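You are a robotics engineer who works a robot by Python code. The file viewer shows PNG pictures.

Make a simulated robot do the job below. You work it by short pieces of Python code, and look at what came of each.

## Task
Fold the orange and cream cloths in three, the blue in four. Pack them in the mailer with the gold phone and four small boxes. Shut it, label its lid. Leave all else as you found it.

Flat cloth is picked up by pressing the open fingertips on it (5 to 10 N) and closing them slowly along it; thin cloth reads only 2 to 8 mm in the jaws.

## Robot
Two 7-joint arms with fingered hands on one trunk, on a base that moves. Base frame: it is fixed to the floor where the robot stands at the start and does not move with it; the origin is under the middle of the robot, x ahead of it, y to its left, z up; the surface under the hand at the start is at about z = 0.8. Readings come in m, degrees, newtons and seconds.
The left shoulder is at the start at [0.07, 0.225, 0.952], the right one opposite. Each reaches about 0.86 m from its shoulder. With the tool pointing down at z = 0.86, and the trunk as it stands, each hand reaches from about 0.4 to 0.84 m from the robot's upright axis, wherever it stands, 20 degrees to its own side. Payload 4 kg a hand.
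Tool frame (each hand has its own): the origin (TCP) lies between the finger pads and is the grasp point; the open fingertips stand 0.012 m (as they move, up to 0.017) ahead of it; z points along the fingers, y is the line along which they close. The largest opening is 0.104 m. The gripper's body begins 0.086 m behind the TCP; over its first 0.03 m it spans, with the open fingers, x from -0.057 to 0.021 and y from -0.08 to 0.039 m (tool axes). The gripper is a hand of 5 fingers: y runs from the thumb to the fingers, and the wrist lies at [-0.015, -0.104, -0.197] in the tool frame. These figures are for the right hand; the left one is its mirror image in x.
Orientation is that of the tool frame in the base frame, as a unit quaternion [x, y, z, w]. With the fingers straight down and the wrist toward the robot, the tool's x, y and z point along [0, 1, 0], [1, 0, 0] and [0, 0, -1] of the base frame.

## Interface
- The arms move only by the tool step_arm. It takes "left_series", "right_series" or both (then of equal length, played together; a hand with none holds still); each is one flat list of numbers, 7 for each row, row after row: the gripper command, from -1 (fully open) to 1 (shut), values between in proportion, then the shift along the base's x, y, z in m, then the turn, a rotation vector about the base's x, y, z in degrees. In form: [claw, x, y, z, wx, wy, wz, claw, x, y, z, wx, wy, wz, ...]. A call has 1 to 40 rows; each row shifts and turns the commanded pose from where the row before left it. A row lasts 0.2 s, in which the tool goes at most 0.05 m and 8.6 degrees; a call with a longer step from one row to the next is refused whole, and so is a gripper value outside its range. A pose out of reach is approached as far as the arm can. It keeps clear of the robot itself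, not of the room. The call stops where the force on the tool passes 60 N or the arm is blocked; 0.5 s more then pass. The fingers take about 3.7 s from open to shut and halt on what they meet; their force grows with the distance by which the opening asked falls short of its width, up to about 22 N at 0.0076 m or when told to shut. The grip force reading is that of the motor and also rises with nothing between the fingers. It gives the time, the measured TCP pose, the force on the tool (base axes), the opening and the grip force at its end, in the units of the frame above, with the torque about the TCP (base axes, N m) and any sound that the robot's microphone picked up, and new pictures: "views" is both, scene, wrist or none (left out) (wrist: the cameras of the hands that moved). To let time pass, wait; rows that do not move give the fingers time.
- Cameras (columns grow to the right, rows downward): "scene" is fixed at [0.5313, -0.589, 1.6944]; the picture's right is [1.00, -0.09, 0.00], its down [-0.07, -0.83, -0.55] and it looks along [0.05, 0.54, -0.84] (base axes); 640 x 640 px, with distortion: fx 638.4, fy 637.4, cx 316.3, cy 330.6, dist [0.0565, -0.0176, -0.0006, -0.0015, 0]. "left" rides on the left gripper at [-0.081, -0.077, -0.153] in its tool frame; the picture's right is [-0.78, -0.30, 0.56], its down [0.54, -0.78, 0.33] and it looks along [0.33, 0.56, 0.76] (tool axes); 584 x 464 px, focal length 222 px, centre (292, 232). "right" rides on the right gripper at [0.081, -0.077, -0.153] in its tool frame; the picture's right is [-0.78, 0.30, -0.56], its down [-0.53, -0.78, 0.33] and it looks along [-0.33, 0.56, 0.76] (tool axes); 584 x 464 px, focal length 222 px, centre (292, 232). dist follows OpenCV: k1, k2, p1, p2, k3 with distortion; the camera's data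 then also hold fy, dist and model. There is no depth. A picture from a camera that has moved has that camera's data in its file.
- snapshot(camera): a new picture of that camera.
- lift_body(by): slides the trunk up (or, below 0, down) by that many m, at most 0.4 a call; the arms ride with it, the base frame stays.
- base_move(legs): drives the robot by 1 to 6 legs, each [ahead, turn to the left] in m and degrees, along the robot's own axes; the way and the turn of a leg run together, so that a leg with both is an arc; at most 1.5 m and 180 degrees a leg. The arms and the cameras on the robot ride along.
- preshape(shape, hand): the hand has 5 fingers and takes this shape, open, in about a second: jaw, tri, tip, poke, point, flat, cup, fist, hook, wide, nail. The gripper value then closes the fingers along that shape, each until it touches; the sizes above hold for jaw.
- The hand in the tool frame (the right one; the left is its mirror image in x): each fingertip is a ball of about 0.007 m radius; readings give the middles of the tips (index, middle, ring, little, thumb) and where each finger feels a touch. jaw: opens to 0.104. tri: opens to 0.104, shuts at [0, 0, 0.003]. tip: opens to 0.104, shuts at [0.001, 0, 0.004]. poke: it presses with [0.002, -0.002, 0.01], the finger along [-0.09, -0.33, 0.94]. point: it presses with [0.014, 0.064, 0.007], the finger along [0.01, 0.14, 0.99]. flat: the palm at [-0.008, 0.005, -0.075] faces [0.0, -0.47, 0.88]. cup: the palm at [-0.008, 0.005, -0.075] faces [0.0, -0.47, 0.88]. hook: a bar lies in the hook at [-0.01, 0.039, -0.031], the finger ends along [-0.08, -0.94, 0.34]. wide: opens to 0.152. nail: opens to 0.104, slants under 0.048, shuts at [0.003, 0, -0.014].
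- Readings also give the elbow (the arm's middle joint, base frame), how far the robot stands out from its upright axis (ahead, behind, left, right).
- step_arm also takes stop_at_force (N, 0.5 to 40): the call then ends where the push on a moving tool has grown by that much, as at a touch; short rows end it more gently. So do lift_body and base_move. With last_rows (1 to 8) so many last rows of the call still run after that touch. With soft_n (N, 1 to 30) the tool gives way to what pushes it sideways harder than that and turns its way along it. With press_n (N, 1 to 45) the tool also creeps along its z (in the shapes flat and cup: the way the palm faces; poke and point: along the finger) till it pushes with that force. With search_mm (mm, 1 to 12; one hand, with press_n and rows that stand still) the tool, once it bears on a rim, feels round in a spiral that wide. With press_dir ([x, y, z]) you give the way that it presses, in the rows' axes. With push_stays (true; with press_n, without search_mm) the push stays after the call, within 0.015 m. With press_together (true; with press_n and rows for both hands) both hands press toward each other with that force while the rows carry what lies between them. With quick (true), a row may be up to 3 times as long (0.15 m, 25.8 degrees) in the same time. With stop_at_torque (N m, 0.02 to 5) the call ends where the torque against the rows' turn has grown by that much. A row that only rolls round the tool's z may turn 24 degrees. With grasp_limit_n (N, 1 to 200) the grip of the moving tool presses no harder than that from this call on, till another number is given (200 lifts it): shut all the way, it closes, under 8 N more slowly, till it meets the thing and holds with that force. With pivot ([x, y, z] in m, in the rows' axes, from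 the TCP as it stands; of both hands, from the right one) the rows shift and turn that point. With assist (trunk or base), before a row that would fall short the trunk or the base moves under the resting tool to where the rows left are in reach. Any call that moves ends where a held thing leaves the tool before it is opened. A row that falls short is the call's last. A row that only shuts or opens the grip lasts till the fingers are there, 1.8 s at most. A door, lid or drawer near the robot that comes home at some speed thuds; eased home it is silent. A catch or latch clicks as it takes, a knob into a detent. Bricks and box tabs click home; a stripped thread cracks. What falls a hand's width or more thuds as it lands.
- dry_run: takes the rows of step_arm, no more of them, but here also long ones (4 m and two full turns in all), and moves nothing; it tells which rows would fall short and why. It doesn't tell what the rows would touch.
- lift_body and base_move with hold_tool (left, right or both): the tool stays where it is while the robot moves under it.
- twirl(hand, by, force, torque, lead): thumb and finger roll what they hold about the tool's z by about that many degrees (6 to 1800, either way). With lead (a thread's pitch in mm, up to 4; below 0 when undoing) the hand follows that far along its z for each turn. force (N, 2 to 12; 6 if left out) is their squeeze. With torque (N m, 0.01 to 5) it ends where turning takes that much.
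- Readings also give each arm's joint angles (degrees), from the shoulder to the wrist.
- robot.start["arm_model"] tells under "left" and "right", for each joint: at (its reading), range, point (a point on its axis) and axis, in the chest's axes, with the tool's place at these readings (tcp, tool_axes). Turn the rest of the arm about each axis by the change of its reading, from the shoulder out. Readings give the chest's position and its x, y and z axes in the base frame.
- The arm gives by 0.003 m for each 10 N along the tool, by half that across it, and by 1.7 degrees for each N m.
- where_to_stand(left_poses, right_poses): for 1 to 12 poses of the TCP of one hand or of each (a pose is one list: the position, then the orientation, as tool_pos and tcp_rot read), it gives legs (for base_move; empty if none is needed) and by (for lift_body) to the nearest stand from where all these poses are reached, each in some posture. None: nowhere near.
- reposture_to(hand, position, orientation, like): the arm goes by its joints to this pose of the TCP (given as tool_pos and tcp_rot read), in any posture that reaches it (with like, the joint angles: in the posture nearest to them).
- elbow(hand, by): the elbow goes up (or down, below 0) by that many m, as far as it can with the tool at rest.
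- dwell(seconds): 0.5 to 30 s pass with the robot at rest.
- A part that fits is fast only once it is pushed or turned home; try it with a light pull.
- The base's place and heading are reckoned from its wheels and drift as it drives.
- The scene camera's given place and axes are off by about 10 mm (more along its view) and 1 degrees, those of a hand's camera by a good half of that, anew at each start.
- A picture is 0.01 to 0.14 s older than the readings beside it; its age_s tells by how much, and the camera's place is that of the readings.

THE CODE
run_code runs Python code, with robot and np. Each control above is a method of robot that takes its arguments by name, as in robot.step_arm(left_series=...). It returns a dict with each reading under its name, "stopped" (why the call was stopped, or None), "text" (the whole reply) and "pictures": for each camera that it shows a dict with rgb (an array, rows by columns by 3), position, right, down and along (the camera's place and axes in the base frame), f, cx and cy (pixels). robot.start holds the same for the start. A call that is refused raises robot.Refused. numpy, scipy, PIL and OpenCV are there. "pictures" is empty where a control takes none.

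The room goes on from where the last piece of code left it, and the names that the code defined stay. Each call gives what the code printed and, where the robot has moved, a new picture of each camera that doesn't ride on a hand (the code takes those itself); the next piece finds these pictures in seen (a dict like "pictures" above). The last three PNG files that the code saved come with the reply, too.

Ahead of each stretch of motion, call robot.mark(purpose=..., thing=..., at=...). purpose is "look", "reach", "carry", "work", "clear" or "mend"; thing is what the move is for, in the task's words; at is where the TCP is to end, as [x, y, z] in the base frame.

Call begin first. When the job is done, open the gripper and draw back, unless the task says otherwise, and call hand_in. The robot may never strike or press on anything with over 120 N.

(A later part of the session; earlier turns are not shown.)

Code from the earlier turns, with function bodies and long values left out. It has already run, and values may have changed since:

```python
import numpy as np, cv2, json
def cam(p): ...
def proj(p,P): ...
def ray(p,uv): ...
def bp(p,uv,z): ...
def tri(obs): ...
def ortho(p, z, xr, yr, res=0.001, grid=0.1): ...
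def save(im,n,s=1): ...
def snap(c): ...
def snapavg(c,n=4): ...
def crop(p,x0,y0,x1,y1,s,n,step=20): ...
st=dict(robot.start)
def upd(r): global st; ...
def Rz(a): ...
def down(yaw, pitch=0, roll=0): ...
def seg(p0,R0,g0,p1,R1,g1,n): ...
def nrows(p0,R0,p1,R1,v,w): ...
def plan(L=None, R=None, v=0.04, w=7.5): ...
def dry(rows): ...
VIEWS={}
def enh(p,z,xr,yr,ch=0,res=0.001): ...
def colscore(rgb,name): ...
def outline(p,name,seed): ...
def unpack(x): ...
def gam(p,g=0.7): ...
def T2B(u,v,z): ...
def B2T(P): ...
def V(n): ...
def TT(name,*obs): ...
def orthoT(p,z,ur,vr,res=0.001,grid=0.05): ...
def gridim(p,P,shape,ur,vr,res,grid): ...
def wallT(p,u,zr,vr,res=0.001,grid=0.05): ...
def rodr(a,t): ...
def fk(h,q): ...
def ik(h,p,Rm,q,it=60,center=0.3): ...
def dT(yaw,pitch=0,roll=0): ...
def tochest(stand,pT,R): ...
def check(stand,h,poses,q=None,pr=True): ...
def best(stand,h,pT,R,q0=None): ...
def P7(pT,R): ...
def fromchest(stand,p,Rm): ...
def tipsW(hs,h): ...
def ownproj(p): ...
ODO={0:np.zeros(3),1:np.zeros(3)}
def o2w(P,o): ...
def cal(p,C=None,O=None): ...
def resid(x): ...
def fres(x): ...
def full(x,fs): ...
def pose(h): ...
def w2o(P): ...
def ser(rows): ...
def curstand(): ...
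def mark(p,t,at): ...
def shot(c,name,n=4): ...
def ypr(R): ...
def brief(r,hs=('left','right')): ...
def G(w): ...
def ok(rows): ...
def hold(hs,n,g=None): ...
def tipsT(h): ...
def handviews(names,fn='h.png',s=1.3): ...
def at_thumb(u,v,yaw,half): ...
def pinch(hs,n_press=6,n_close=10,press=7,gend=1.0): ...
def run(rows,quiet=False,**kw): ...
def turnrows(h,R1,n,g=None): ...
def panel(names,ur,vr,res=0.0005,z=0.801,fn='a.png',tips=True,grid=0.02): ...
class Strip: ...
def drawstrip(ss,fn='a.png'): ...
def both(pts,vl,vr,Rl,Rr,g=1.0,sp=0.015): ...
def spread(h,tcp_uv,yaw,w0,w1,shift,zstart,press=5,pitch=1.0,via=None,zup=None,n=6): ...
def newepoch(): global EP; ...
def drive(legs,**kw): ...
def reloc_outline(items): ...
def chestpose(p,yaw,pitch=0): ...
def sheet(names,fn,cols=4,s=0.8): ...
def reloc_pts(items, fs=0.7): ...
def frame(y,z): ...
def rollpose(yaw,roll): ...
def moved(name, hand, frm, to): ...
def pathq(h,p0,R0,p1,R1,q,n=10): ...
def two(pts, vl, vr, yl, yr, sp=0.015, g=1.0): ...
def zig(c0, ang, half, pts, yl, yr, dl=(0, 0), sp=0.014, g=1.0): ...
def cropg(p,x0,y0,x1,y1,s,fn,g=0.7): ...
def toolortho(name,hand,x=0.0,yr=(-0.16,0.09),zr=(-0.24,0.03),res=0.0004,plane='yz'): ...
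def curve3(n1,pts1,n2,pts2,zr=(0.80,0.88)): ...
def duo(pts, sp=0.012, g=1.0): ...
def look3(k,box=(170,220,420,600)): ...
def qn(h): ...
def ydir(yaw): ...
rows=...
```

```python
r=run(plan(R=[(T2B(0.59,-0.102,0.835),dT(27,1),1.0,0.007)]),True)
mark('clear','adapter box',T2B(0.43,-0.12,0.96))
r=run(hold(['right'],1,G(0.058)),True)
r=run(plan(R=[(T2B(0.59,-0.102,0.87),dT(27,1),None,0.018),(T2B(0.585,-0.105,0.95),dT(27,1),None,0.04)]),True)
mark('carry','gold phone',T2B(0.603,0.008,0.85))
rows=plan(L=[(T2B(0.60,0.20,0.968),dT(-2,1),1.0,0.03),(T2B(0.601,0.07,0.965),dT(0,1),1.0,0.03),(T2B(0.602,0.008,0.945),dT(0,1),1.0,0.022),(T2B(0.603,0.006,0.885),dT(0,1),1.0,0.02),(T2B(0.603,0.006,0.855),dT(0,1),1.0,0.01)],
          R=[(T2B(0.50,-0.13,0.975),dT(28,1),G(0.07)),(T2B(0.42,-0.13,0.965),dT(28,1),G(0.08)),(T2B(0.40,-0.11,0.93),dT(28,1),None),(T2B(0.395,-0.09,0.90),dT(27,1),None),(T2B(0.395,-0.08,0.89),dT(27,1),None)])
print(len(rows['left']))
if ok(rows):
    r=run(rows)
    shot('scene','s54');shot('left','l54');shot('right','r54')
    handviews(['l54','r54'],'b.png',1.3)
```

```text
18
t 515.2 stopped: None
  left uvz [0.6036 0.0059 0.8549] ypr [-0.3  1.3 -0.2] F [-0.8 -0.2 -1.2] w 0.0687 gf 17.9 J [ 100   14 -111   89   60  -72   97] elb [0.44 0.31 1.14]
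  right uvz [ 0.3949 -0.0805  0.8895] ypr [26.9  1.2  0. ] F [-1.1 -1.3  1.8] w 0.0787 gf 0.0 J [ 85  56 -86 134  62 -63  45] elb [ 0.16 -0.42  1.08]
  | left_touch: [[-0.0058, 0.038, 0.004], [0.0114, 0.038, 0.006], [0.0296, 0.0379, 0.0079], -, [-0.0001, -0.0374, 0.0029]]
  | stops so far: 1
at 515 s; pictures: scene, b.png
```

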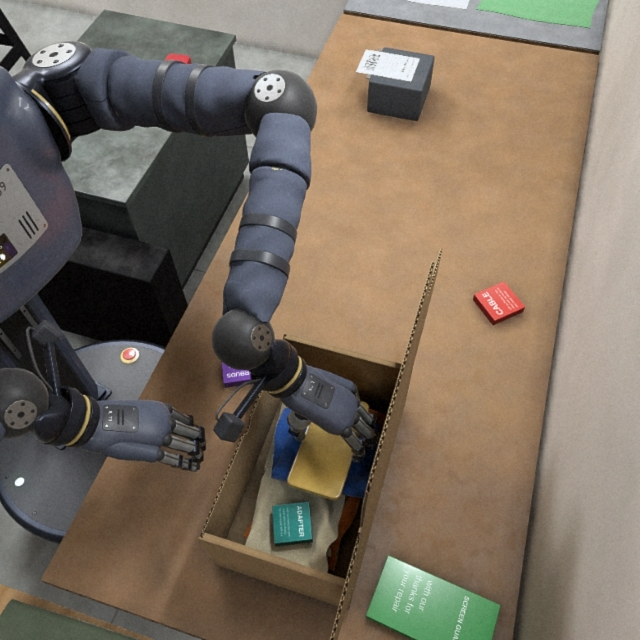

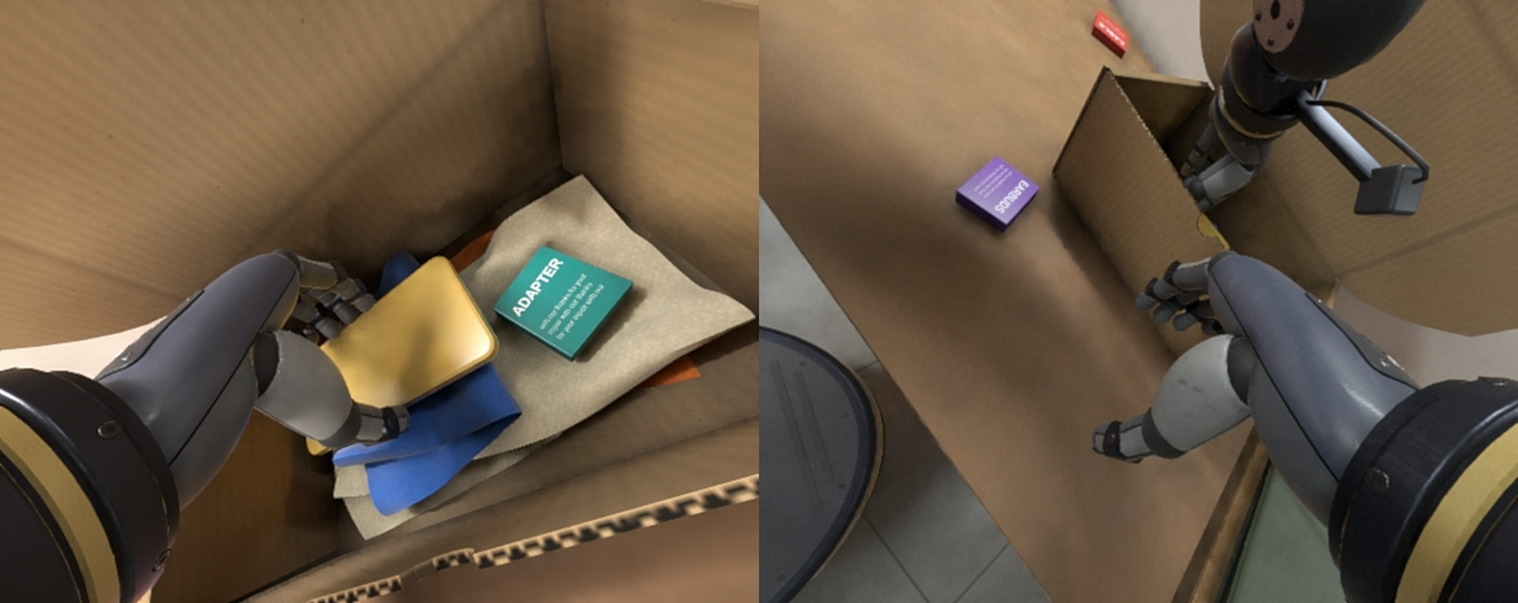

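```python
r=run(plan(L=[(T2B(0.602,0.006,0.836),dT(0,1),1.0,0.005)]))
mark('clear','gold phone',T2B(0.60,0.02,0.97))
r=run(hold(['left'],1,G(0.086)),True)
r=run(plan(L=[(T2B(0.602,0.006,0.87),dT(0,1),None,0.018),(T2B(0.598,0.02,0.96),dT(-3,1),None,0.04)]))
shot('scene','s55');shot('left','l55')
cropg(VIEWS['l55'],150,130,584,464,2,'b.png',0.8)
a=np.hstack([orthoT(V(n),0.813,(0.73,0.85),(0.29,0.41),0.0003,0.02) for n in ('s55','l51','l35')])
save(a,'a.png',1)
```

```text
t 516.2 stopped: None
  left uvz [0.6017 0.0059 0.8368] ypr [0.4 1.  0.2] F [-0.6 -0.3 -0.8] w 0.0687 gf 17.7 J [  98   13 -111   88   58  -72   98] elb [0.44 0.31 1.13]
  | left_touch: [[-0.0063, 0.0374, 0.0042], [0.0115, 0.0377, 0.0052], [0.0315, 0.0377, 0.0074], -, [0.0003, -0.037, 0.0027]]
  | stops so far: 1
t 519.5 stopped: None
  left uvz [0.5974 0.02   0.9599] ypr [-3.3  0.9 -0.5] F [-0.6  0.3 -1.1] w 0.0896 gf 0.0 J [ 110   19 -105   93   70  -76   87] elb [0.43 0.34 1.2 ]
  | stops so far: 1
at 519 s; pictures: scene, b.png, a.png
```

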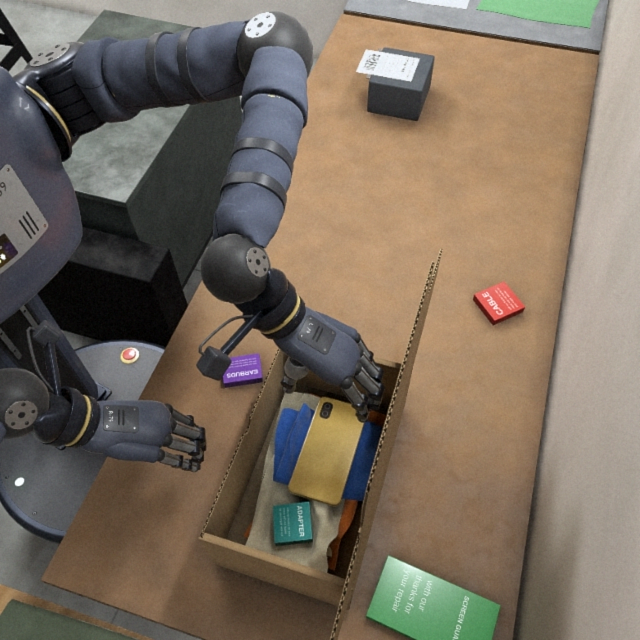

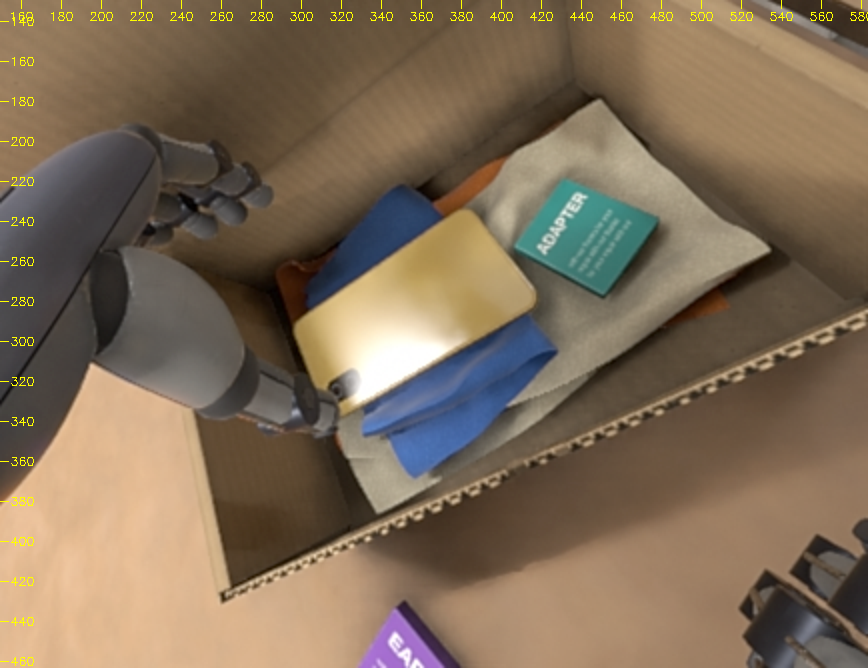

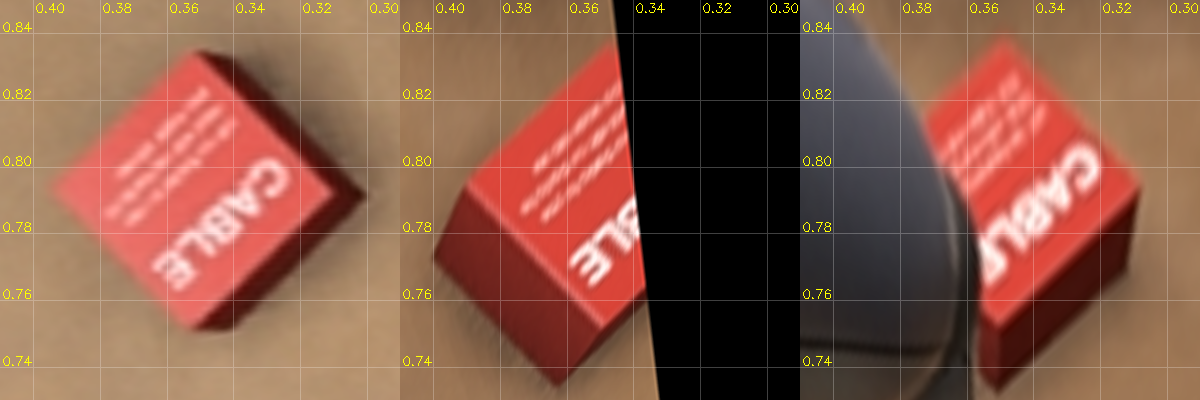

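```python
TT('phone NR',('l55',(421,281)),('s55',(286.5,491)))
TT('phone FR',('l55',(382,230)),('s55',(340,504)))
TT('phone FL',('l55',(293,295)),('s55',(367,407)))
TT('ad',('l55',(451,277)),('s55',(272,505)))
TT('mailer FL',('l55',(261,428)),('s55',(284.5,334)))
c=np.array([0.4315,0.1015]);y=-63
back=ydir(y+90)
p=c-0.011*back-0.002*ydir(y)
mark('reach','earbuds box',T2B(*p,0.813))
rows=plan(L=[(T2B(0.50,0.085,0.975),dT(-38,1),G(0.062),0.035),(T2B(p[0]+0.004,p[1],0.94),dT(-62,1),G(0.06),0.03),(T2B(*p,0.86),dT(y,1),None,0.03),(T2B(*p,0.8135),dT(y,1),None,0.016)],
          R=[(T2B(0.40,-0.13,0.92),dT(27,1),None),(T2B(0.40,-0.19,0.95),dT(27,1),None),(T2B(0.40,-0.21,0.96),dT(27,1),None),(T2B(0.40,-0.21,0.96),dT(27,1),None)])
print(len(rows['left']),p)
if ok(rows):
    r=run(rows)
    shot('scene','s56');shot('left','l56');shot('right','r56')
    handviews(['l56','r56'],'b.png',1.3);print(tipsT('left'))
```

```text
phone NR [ 0.5672 -0.0662  0.8243] [0. 0.]
phone FR [ 0.6425 -0.0651  0.8324] [0.0018 0.0018]
phone FL [0.6379 0.0938 0.8203] [0.001 0.001]
ad [ 0.5557 -0.092   0.8295] [0.0002 0.0002]
mailer FL [0.505  0.1177 0.9215] [0.0011 0.0011]
15 [0.4208 0.0983]
t 522.9 stopped: None
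  left uvz [0.421  0.0986 0.813 ] ypr [-63.1   1.    0.3] F [-1.4 -0.4 -0.8] w 0.0608 gf 0.0 J [  92   48 -111  130   50  -45   48] elb [0.4 0.5 1.1]
  right uvz [ 0.3995 -0.2094  0.9605] ypr [26.9  0.8 -0. ] F [-0.6  1.6 -0.3] w 0.0787 gf 0.1 J [ 90  74 -78 124  89 -63  13] elb [ 0.06 -0.45  1.1 ]
  | stops so far: 1
[[0.4328 0.0632 0.8096]
 [0.4476 0.071  0.8097]
 [0.4627 0.0772 0.8138]
 [0.4767 0.0832 0.8258]
 [0.4038 0.1316 0.8087]]
at 523 s; pictures: scene, b.png
```

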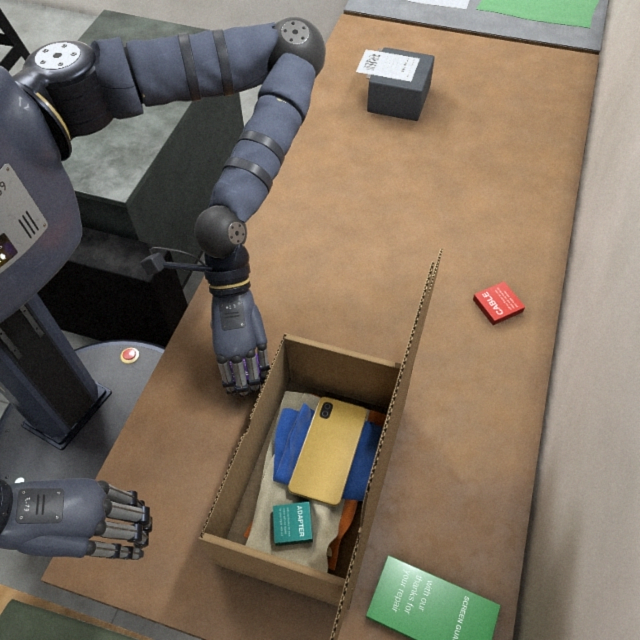

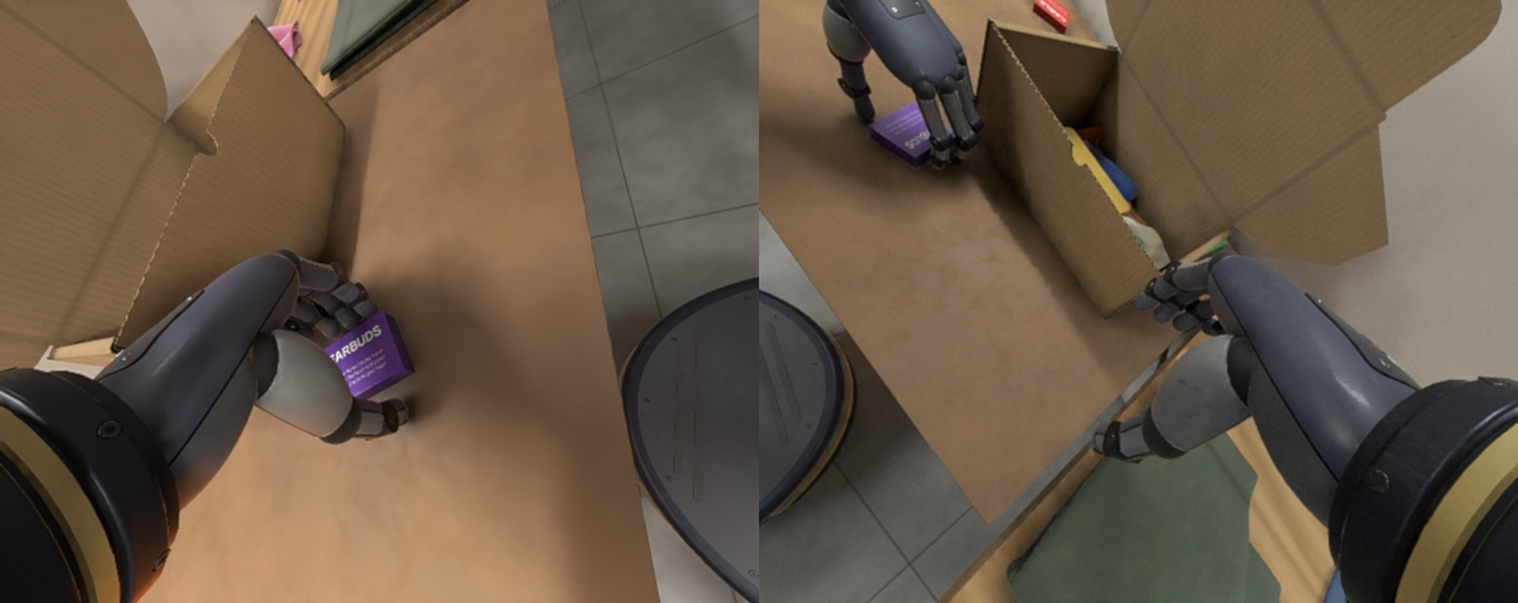

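```python
r=run(hold(['left'],1,1.0),grasp_limit_n=8)
mark('carry','earbuds box',T2B(0.593,-0.033,0.843))
rows=plan(L=[(T2B(0.419,0.099,0.84),dT(-63,1),1.0,0.015),(T2B(0.425,0.085,0.955),dT(-66,1),1.0,0.04),(T2B(0.51,0.02,0.975),dT(-76,1),1.0,0.04),(T2B(0.59,-0.03,0.95),dT(-85,1),1.0,0.035),(T2B(0.593,-0.033,0.875),dT(-86,1),1.0,0.027),(T2B(0.593,-0.033,0.845),dT(-86,1),1.0,0.01)])
print(len(rows['left']))
if st['left_gripper_width']>0.03 and ok(rows):
    r=run(rows)
    shot('scene','s57');shot('left','l57')
    cropg(VIEWS['l57'],150,130,584,464,2,'b.png',0.8)
```

```text
t 524.6 stopped: None
  left uvz [0.421  0.0984 0.8131] ypr [-63.1   1.2   0.3] F [-1.4 -0.4 -1.1] w 0.0381 gf 8.2 J [  92   48 -111  130   50  -45   48] elb [0.4 0.5 1.1]
  | left_mean force: [-1.42, 0.22, -0.77]
  | left_touch: [[-0.0065, 0.02, 0.0043], [0.011, 0.0191, 0.0036], [0.0275, 0.0187, 0.0001], -, [-0.0015, -0.025, 0.0029]]
  | right_mean force: [0.08, 1.65, -0.33]
  | stops so far: 1
17
t 528.4 stopped: None
  left uvz [ 0.5929 -0.0329  0.8444] ypr [-85.8   0.6  -0.3] F [-1.2 -0.1  0.3] w 0.0354 gf 7.9 J [ 88  19 -96  70 109 -49 -30] elb [0.45 0.34 1.08]
  | left_touch: [[-0.0062, 0.0189, 0.0053], [0.0113, 0.0184, 0.0046], [0.0271, 0.0187, 0.0003], -, [0.0001, -0.0255, 0.0041]]
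  | stops so far: 1
at 528 s; pictures: scene, b.png
```

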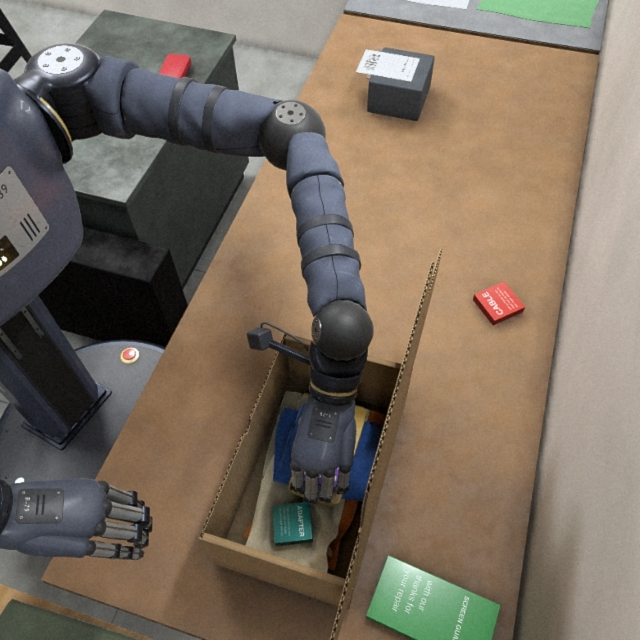

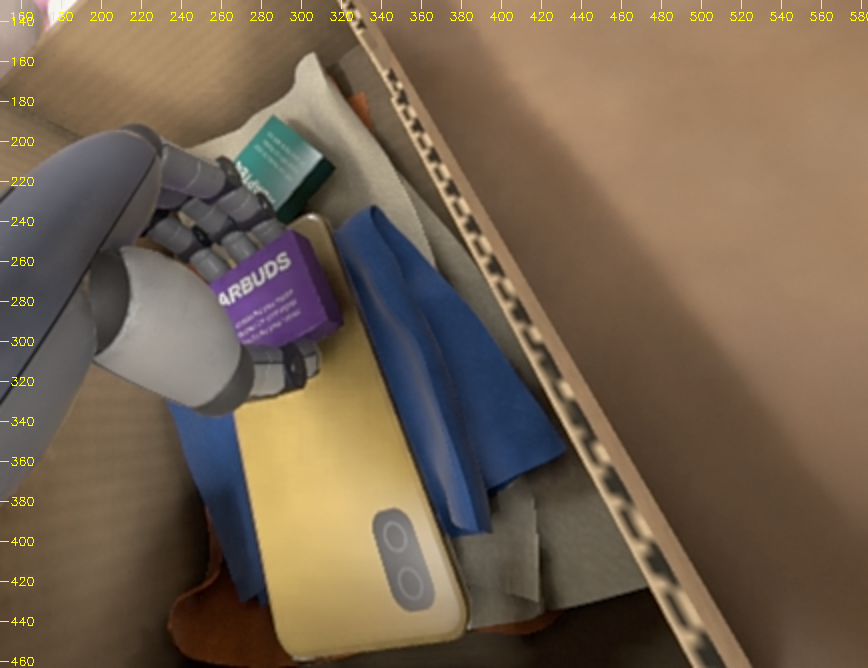

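```python
r=run(plan(L=[(T2B(0.593,-0.033,0.841),dT(-86,1),1.0,0.005)]),True)
mark('clear','earbuds box',T2B(0.59,-0.01,0.96))
r=run(hold(['left'],1,G(0.056)),True)
r=run(plan(L=[(T2B(0.593,-0.033,0.875),dT(-86,1),None,0.018),(T2B(0.59,-0.01,0.96),dT(-80,1),G(0.065),0.04)]),True)
shot('scene','s58');shot('left','l58')
mark('reach','cable box',T2B(0.792,0.348,0.813))
rows=plan(L=[(T2B(0.595,0.17,0.975),dT(-62,1),G(0.08),0.045),(T2B(0.64,0.33,0.96),dT(-50,1),None,0.045),(T2B(0.75,0.365,0.91),dT(-47,1),None,0.04),(T2B(0.790,0.350,0.865),dT(-46,1),None,0.03)])
print(len(rows['left']))
if ok(rows):
    r=run(rows)
    shot('scene','s59');shot('left','l59')
    cropg(VIEWS['l58'],150,130,584,464,2,'b.png',0.8)
    a=orthoT(V('l59'),0.814,(0.73,0.85),(0.29,0.41),0.0002,0.02);save(a,'a.png',1)
```

```text
16
t 536.0 stopped: None
  left uvz [0.7909 0.3499 0.8642] ypr [-46.1   1.    0.2] F [-1.6 -0.5 -1.5] w 0.079 gf 0.0 J [ 88  40 -92  36 119 -58 -47] elb [0.42 0.46 1.08]
  | stops so far: 1
at 536 s; pictures: scene, b.png, a.png
```

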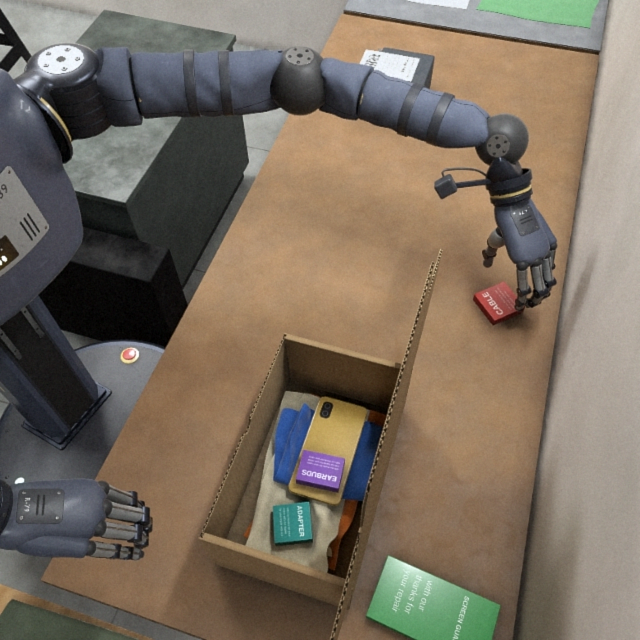

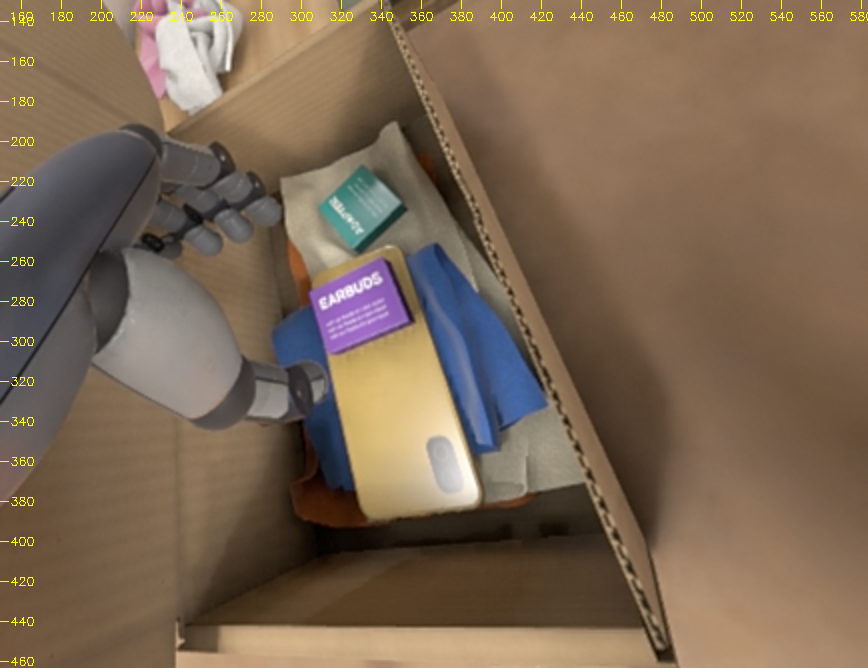

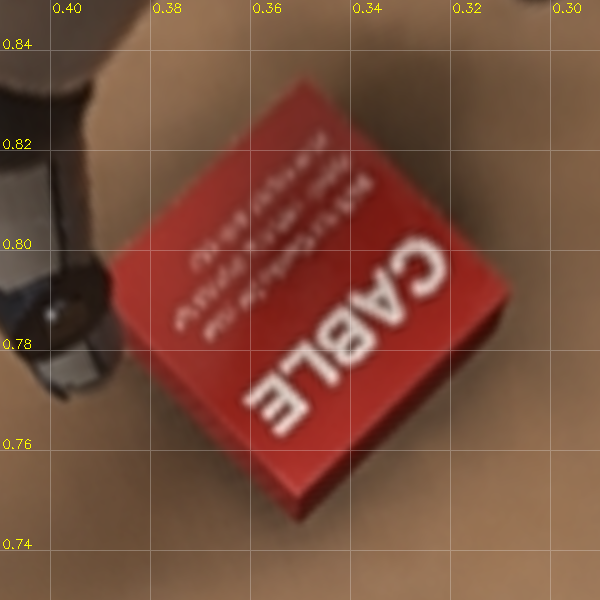

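```python
rows=plan(L=[(T2B(0.7894,0.346,0.83),dT(-46,1),G(0.078),0.02),(T2B(0.7894,0.346,0.8133),dT(-46,1),None,0.009)])
if ok(rows):
    r=run(rows,True)
    r=run(hold(['left'],1,1.0),grasp_limit_n=8)
    mark('carry','cable box',T2B(0.602,0.04,0.838))
    rows=plan(L=[(T2B(0.785,0.348,0.84),dT(-46,1),1.0,0.015),(T2B(0.70,0.36,0.92),dT(-40,1),1.0,0.04),(T2B(0.61,0.30,0.965),dT(-25,1),1.0,0.04),(T2B(0.596,0.12,0.97),dT(-10,1),1.0,0.045),(T2B(0.60,0.04,0.945),dT(-4,1),1.0,0.03),(T2B(0.601,0.038,0.872),dT(-3,1),1.0,0.027),(T2B(0.601,0.038,0.841),dT(-3,1),1.0,0.01)])
    print(len(rows['left']))
    if st['left_gripper_width']>0.04 and ok(rows):
        r=run(rows)
        shot('scene','s60');shot('left','l60')
        cropg(VIEWS['l60'],150,130,584,464,2,'b.png',0.8)
```

```text
t 539.0 stopped: None
  left uvz [0.7894 0.347  0.8138] ypr [-45.8   0.8  -0. ] F [ 0.8 -1.   0.4] w 0.0545 gf 8.1 J [ 82  38 -90  33 119 -54 -50] elb [0.42 0.45 1.05]
  | left_mean force: [0.1, -1.07, 0.32]
  | left_touch: [[-0.006, 0.0301, 0.0034], [0.0109, 0.0287, 0.0038], [0.0261, 0.0289, 0.0], -, [-0.0007, -0.0296, 0.0036]]
  | right_mean force: [-0.23, -0.36, 1.29]
  | stops so far: 1
23
t 544.0 stopped: None
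  left uvz [0.6016 0.0374 0.8411] ypr [-3.   1.2 -0.1] F [-1.   0.8 -0.5] w 0.0539 gf 7.7 J [  99   20 -111   94   56  -70   95] elb [0.44 0.35 1.13]
  | left_touch: [[-0.0063, 0.0287, 0.0039], [0.0109, 0.0294, 0.0039], [0.0272, 0.0285, -0.0003], -, [0.0001, -0.0298, 0.003]]
  | stops so far: 1
at 544 s; pictures: scene, b.png
```

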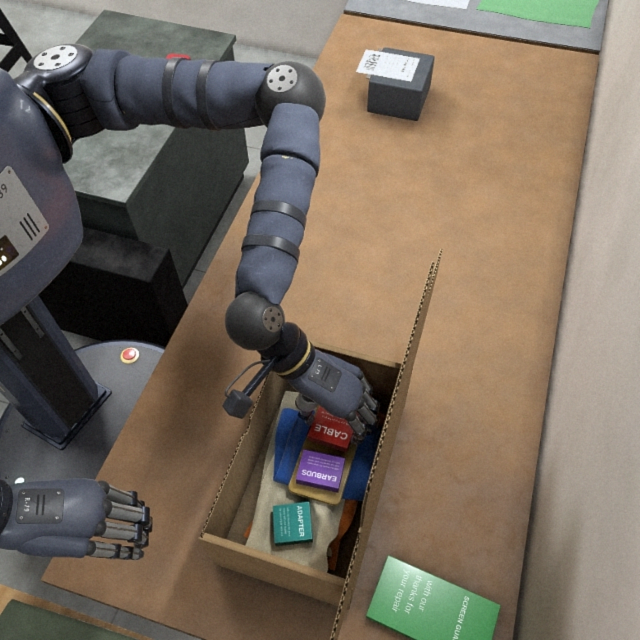

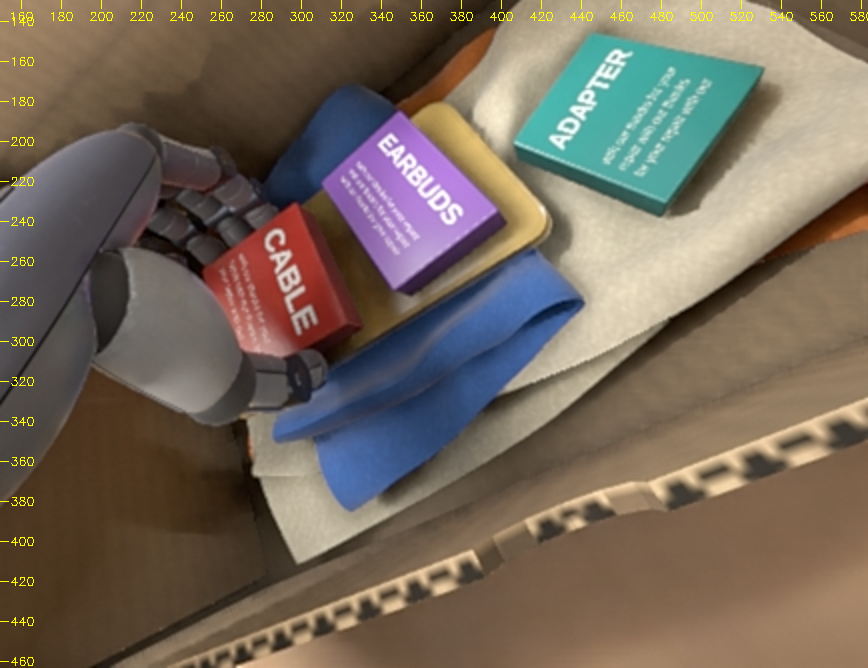

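```python
r=run(plan(L=[(T2B(0.601,0.038,0.837),dT(-3,1),1.0,0.005)]),True)
mark('clear','cable box',T2B(0.52,0.16,1.0))
r=run(hold(['left'],1,G(0.072)),True)
r=run(plan(L=[(T2B(0.601,0.038,0.872),dT(-3,1),None,0.018),(T2B(0.595,0.045,0.96),dT(-6,1),None,0.04),(T2B(0.53,0.15,1.01),dT(-15,5),G(0.05),0.04)]))
shot('scene','s61');shot('left','l61');shot('right','r61')
cropg(VIEWS['s61'],340,530,540,640,5,'a.png',0.9)
handviews(['l61','r61'],'b.png',1.3)
a=orthoT(V('s61'),0.803,(0.68,0.91),(-0.24,-0.05),0.0003,0.02);save(a,'c.png',1)
```

```text
t 548.4 stopped: None
  left uvz [0.5289 0.1511 1.0096] ypr [-14.8   5.1   0.1] F [ 0.1  0.1 -1.6] w 0.0517 gf 4.2 J [ 119   48 -102  123   71  -76   76] elb [0.37 0.5  1.2 ]
  | stops so far: 1
at 548 s; pictures: scene, a.png, b.png, c.png
```

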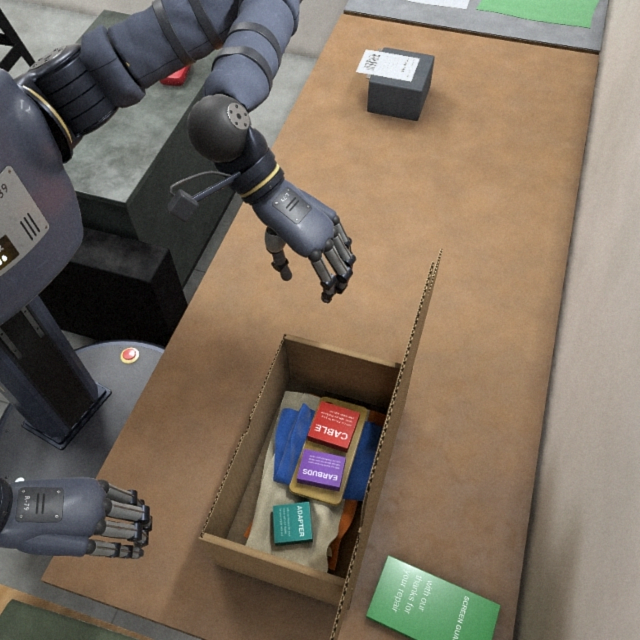

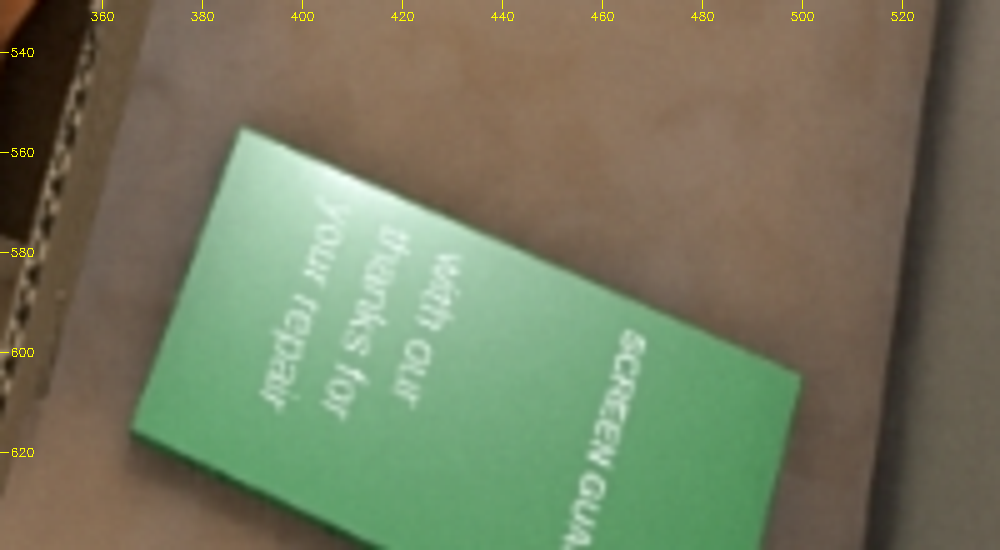

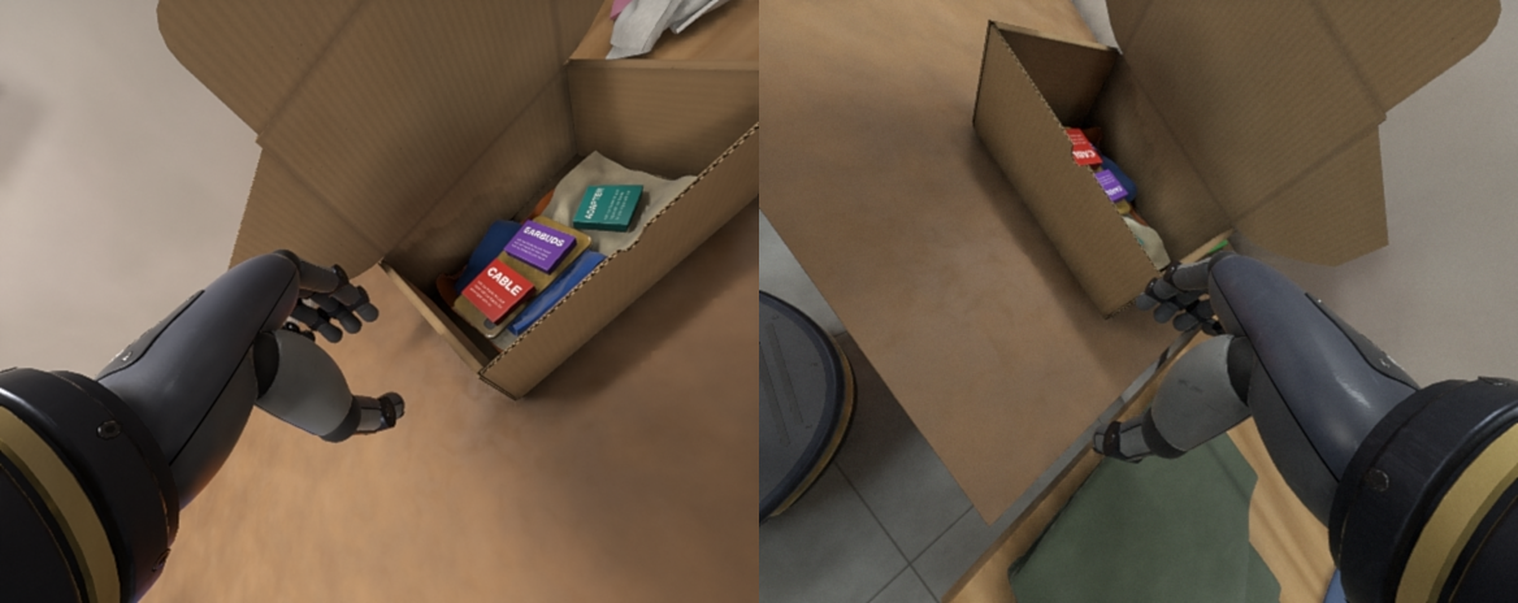

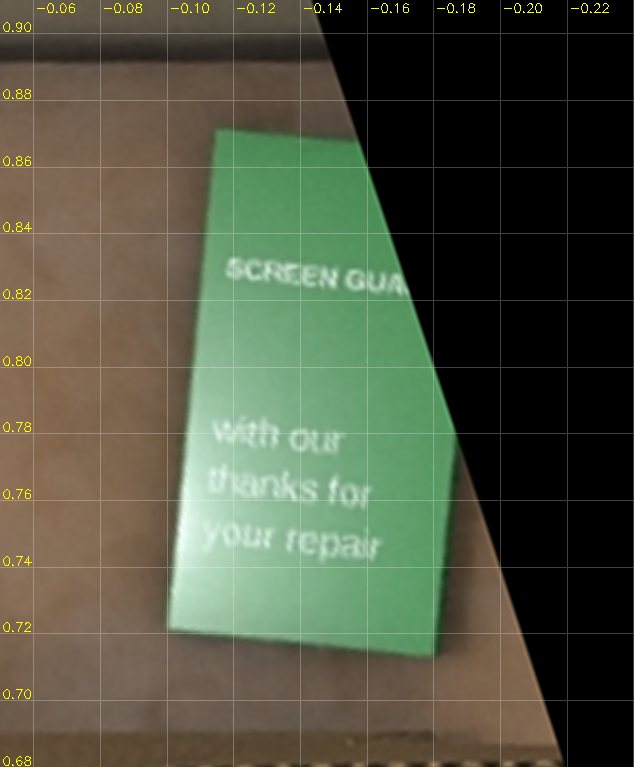

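```python
P=np.array([T2B(0.715,-0.18,0.805),T2B(0.79,-0.15,0.805),T2B(0.865,-0.195,0.805)])
cands=[]
for n in VIEWS:
    try:
        p=V(n);H,W=p['rgb'].shape[:2];uv=proj(p,P)
        if W==640: continue
        k=((uv[:,0]>2)&(uv[:,0]<W-2)&(uv[:,1]>2)&(uv[:,1]<H-2))
        if k[1]:
            c=p['rgb'][int(uv[1,1]),int(uv[1,0])].astype(int)
            if c[1]>c[0]+15: cands.append(n);print(n,B2T(cam(p)[1]).round(2),uv.round(),c)
    except Exception as e: print(n,e)
print(len(VIEWS))
print(st['stands out'])
```

```text
L23 [ 0.22 -0.23  1.27] [[239. 402.]
 [217. 418.]
 [201. 396.]] [ 58 120  61]
256
[0.57, 0.27, 0.52, 0.61]
at 548 s; pictures: none, as the robot has not moved
```

```python
cropg(VIEWS['L23'],170,360,280,450,9,'a.png',0.8)
save(VIEWS['L23']['rgb'],'b.png',1.5)
print(list(VIEWS.keys()))
```

```text
['L0', 'R0', 'S0', 'L1', 'R1', 'S1', 'L2', 'R2', 'S2', 'S3', 'L3', 'R3', 'S4', 'L4', 'R4', 'L5', 'R5', 'L6', 'R6', 'L7', 'R7', 'S7', 'L8', 'R8', 'S8', 'L9', 'R9', 'S9', 'R10', 'L10', 'R11', 'S11', 'R12', 'S12', 'R13', 'S13', 'R14', 'S14', 'R15', 'S15', 'R16', 'L16', 'S16', 'R17', 'L17', 'S17', 'R18', 'S18', 'L19', 'R19', 'L20', 'R20', 'L21', 'R21', 'S21', 'L22', 'L23', 'R23', 'L24', 'L25', 'c0', 's0', 'c1', 'c2', 'c3', 'c3r', 'c4', 'c4r', 'c5', 's1', 'c6', 'c6r', 's2', 'c7', 'c7r', 's3', 'c8', 'c8r', 'c9', 'c9r', 's4', 'c10', 'c10r', 's5', 'c11', 'c11r', 's6', 'c12', 'c12r', 'c13', 'c13r', 'c14', 'c14r', 's7', 'c15', 'c15r', 'c16', 'c16r', 's8', 'c17', 'c17r', 's9', 'c18', 'c18r', 's10', 'c19', 'c19r', 's11', 'c20', 'c20r', 's12', 'c21', 'c21r', 's13', 'c22', 'c22r', 's14', 'b0', 'b0r', 's15', 'b1', 'b1r', 's16', 'b2', 'b3', 's17', 'b4', 's18', 'o0', 'o0r', 's19', 'o1', 'o1r', 'o2r', 'o3r', 'o3', 's20', 'o4r', 'o4', 's21', 'o5r', 'o5', 's22', 'o6r', 'o6',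 'o7r', 'o7', 's23', 'o8r', 'o8', 's24', 'o9', 'o9r', 's25', 'o10', 'o10r', 's26', 'l26', 'r26', 's27', 'l27', 'r27', 's28', 'l28', 'r28', 's29', 'l29', 'r29', 's30', 'l30', 'r30', 's31', 'l31', 'r31', 's32', 'l32', 'r32', 's33', 'l33', 'r33', 's34', 'l34', 'r34', 's35', 'l35', 'r35', 's36', 'l36', 'r36', 's37', 'l37', 'r37', 's38', 'l38', 'r38', 's39', 'l39', 'r39', 's40', 'l40', 'r40', 's41', 'l41', 'r41', 's42', 'l42', 'r42', 's43', 'l43', 'r43', 's44', 'l44', 'r44', 's45', 'l45', 'r45', 's46', 'l46', 's47', 'l47', 'r47', 's48', 'l48', 's49', 'l49', 's50', 'l50', 'r50', 's51', 'l51', 'r51', 's52', 'l52', 'r52', 's53', 'l53', 'r53', 's54', 'l54', 'r54', 's55', 'l55', 's56', 'l56', 'r56', 's57', 'l57', 's58', 'l58', 's59', 'l59', 's60', 'l60', 's61', 'l61', 'r61']
at 548 s; pictures: a.png, b.png
```

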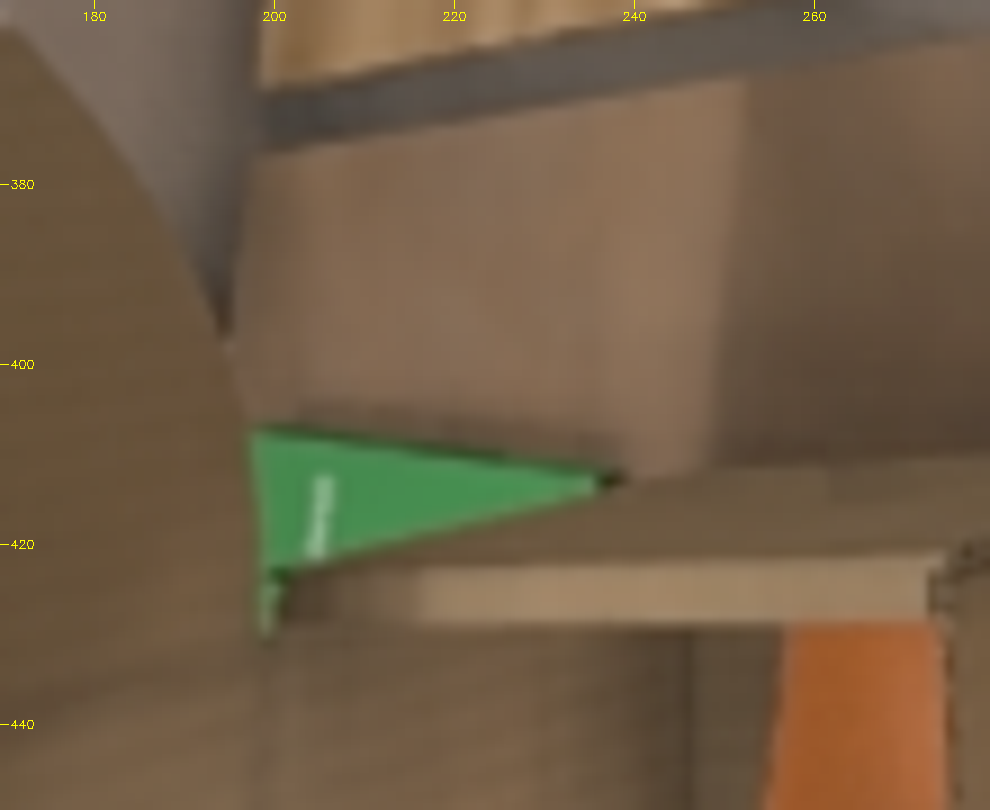

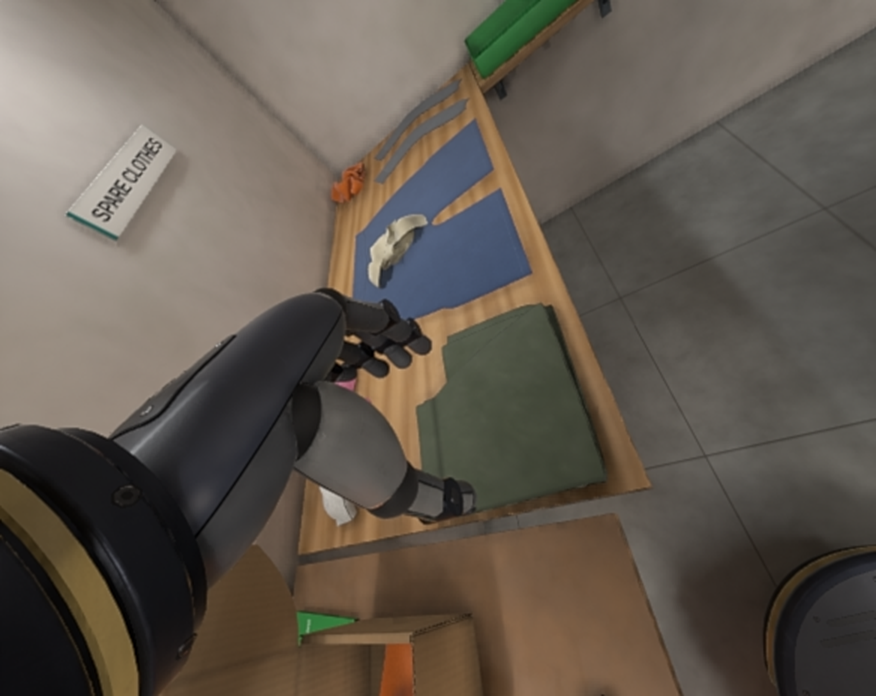

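```python
out=[]
for n in VIEWS:
    p=V(n);H,W=p['rgb'].shape[:2]
    if W==640: continue
    t=B2T(cam(p)[1])
    for Q in ([0.42,-0.2,0.1],[0.42,-0.2,0.4]):
        Q=np.array(Q);uv=proj(p,[T2B(*Q)])[0]
        if 5<uv[0]<W-5 and 5<uv[1]<H-5:
            s=(0.77-t[2])/(Q[2]-t[2]);X=t+s*(Q-t)
            if X[0]<0.29: out.append(n);print(n,t.round(2),Q,uv.round(),X.round(2))
print(out)
```

```text
L5 [0.24 0.41 0.97] [ 0.42 -0.2   0.1 ] [514. 145.] [0.28 0.27 0.77]
R5 [0.24 0.29 0.97] [ 0.42 -0.2   0.1 ] [259. 407.] [0.28 0.18 0.77]
L6 [0.23 0.4  0.97] [ 0.42 -0.2   0.1 ] [517. 148.] [0.28 0.27 0.77]
R6 [0.23 0.29 0.96] [ 0.42 -0.2   0.1 ] [258. 425.] [0.27 0.18 0.77]
r50 [ 0.25 -0.06  0.97] [ 0.42 -0.2   0.1 ] [198. 347.] [ 0.29 -0.09  0.77]
r51 [ 0.25 -0.06  0.97] [ 0.42 -0.2   0.1 ] [198. 348.] [ 0.29 -0.09  0.77]
['L5', 'R5', 'L6', 'R6', 'r50', 'r51']
at 548 s; pictures: none, as the robot has not moved
```

```python
L_=[]
for n in VIEWS:
    p=V(n);H,W=p['rgb'].shape[:2]
    if W==640: continue
    t=B2T(cam(p)[1])
    uv=proj(p,[T2B(0.33,-0.28,0.4)])[0]
    if 0<uv[0]<W and 0<uv[1]<H: L_.append((round((0.296-t[0])/(t[2]-0.77),2),n,t.round(2),uv.round()))
L_.sort(key=lambda a:-a[0])
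for a in L_[:12]: print(a)
print({k:np.round(v,3) for k,v in ODO.items()} )
print(VIEWS['c1'].keys())
names=[a[1] for a in L_[:4]]
save(np.vstack([np.hstack([VIEWS[n]['rgb'] for n in names[:2]]),np.hstack([VIEWS[n]['rgb'] for n in names[2:4]])]),'a.png',1.2)
```

```text
(np.float64(0.23), 'r50', array([ 0.25, -0.06,  0.97]), array([208., 416.]))
(np.float64(0.23), 'r51', array([ 0.25, -0.06,  0.97]), array([208., 416.]))
(np.float64(0.16), 'r52', array([ 0.26, -0.06,  1.02]), array([200., 408.]))
(np.float64(0.15), 'L23', array([ 0.22, -0.23,  1.27]), array([424., 341.]))
(np.float64(0.12), 'R3', array([0.24, 0.15, 1.19]), array([218., 458.]))
(np.float64(0.12), 'r45', array([ 0.26, -0.06,  1.05]), array([197., 400.]))
(np.float64(0.12), 'r47', array([ 0.26, -0.06,  1.06]), array([197., 400.]))
(np.float64(0.11), 'b3', array([0.27, 0.52, 0.98]), array([292., 105.]))
(np.float64(0.07), 'L16', array([0.28, 0.53, 1.  ]), array([462., 159.]))
(np.float64(0.07), 'L17', array([0.28, 0.53, 1.  ]), array([462., 159.]))
(np.float64(0.07), 'b2', array([0.28, 0.53, 1.01]), array([315., 136.]))
(np.float64(0.03), 'R7', array([0.28, 0.31, 1.19]), array([280., 426.]))
{0: array([0., 0., 0.]), 1: array([-0.003,  0.001, -0.009]), 2: array([-0.002,  0.002, -0.006]), 3: array([-0.002,  0.002, -0.006]), 4: array([-0.002,  0.002, -0.006]), 5: array([-0.002,  0.002, -0.006]), 6: array([-0.002,  0.01 , -0.019]), 7: array([-0.003,  0.009, -0.027])}
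dict_keys(['position', 'right', 'down', 'along', 'f', 'cx', 'cy', 'age_s', 'rgb', 'ep', 'tcp', 'hand', 'tips', 'hands'])
at 548 s; pictures: a.png
```

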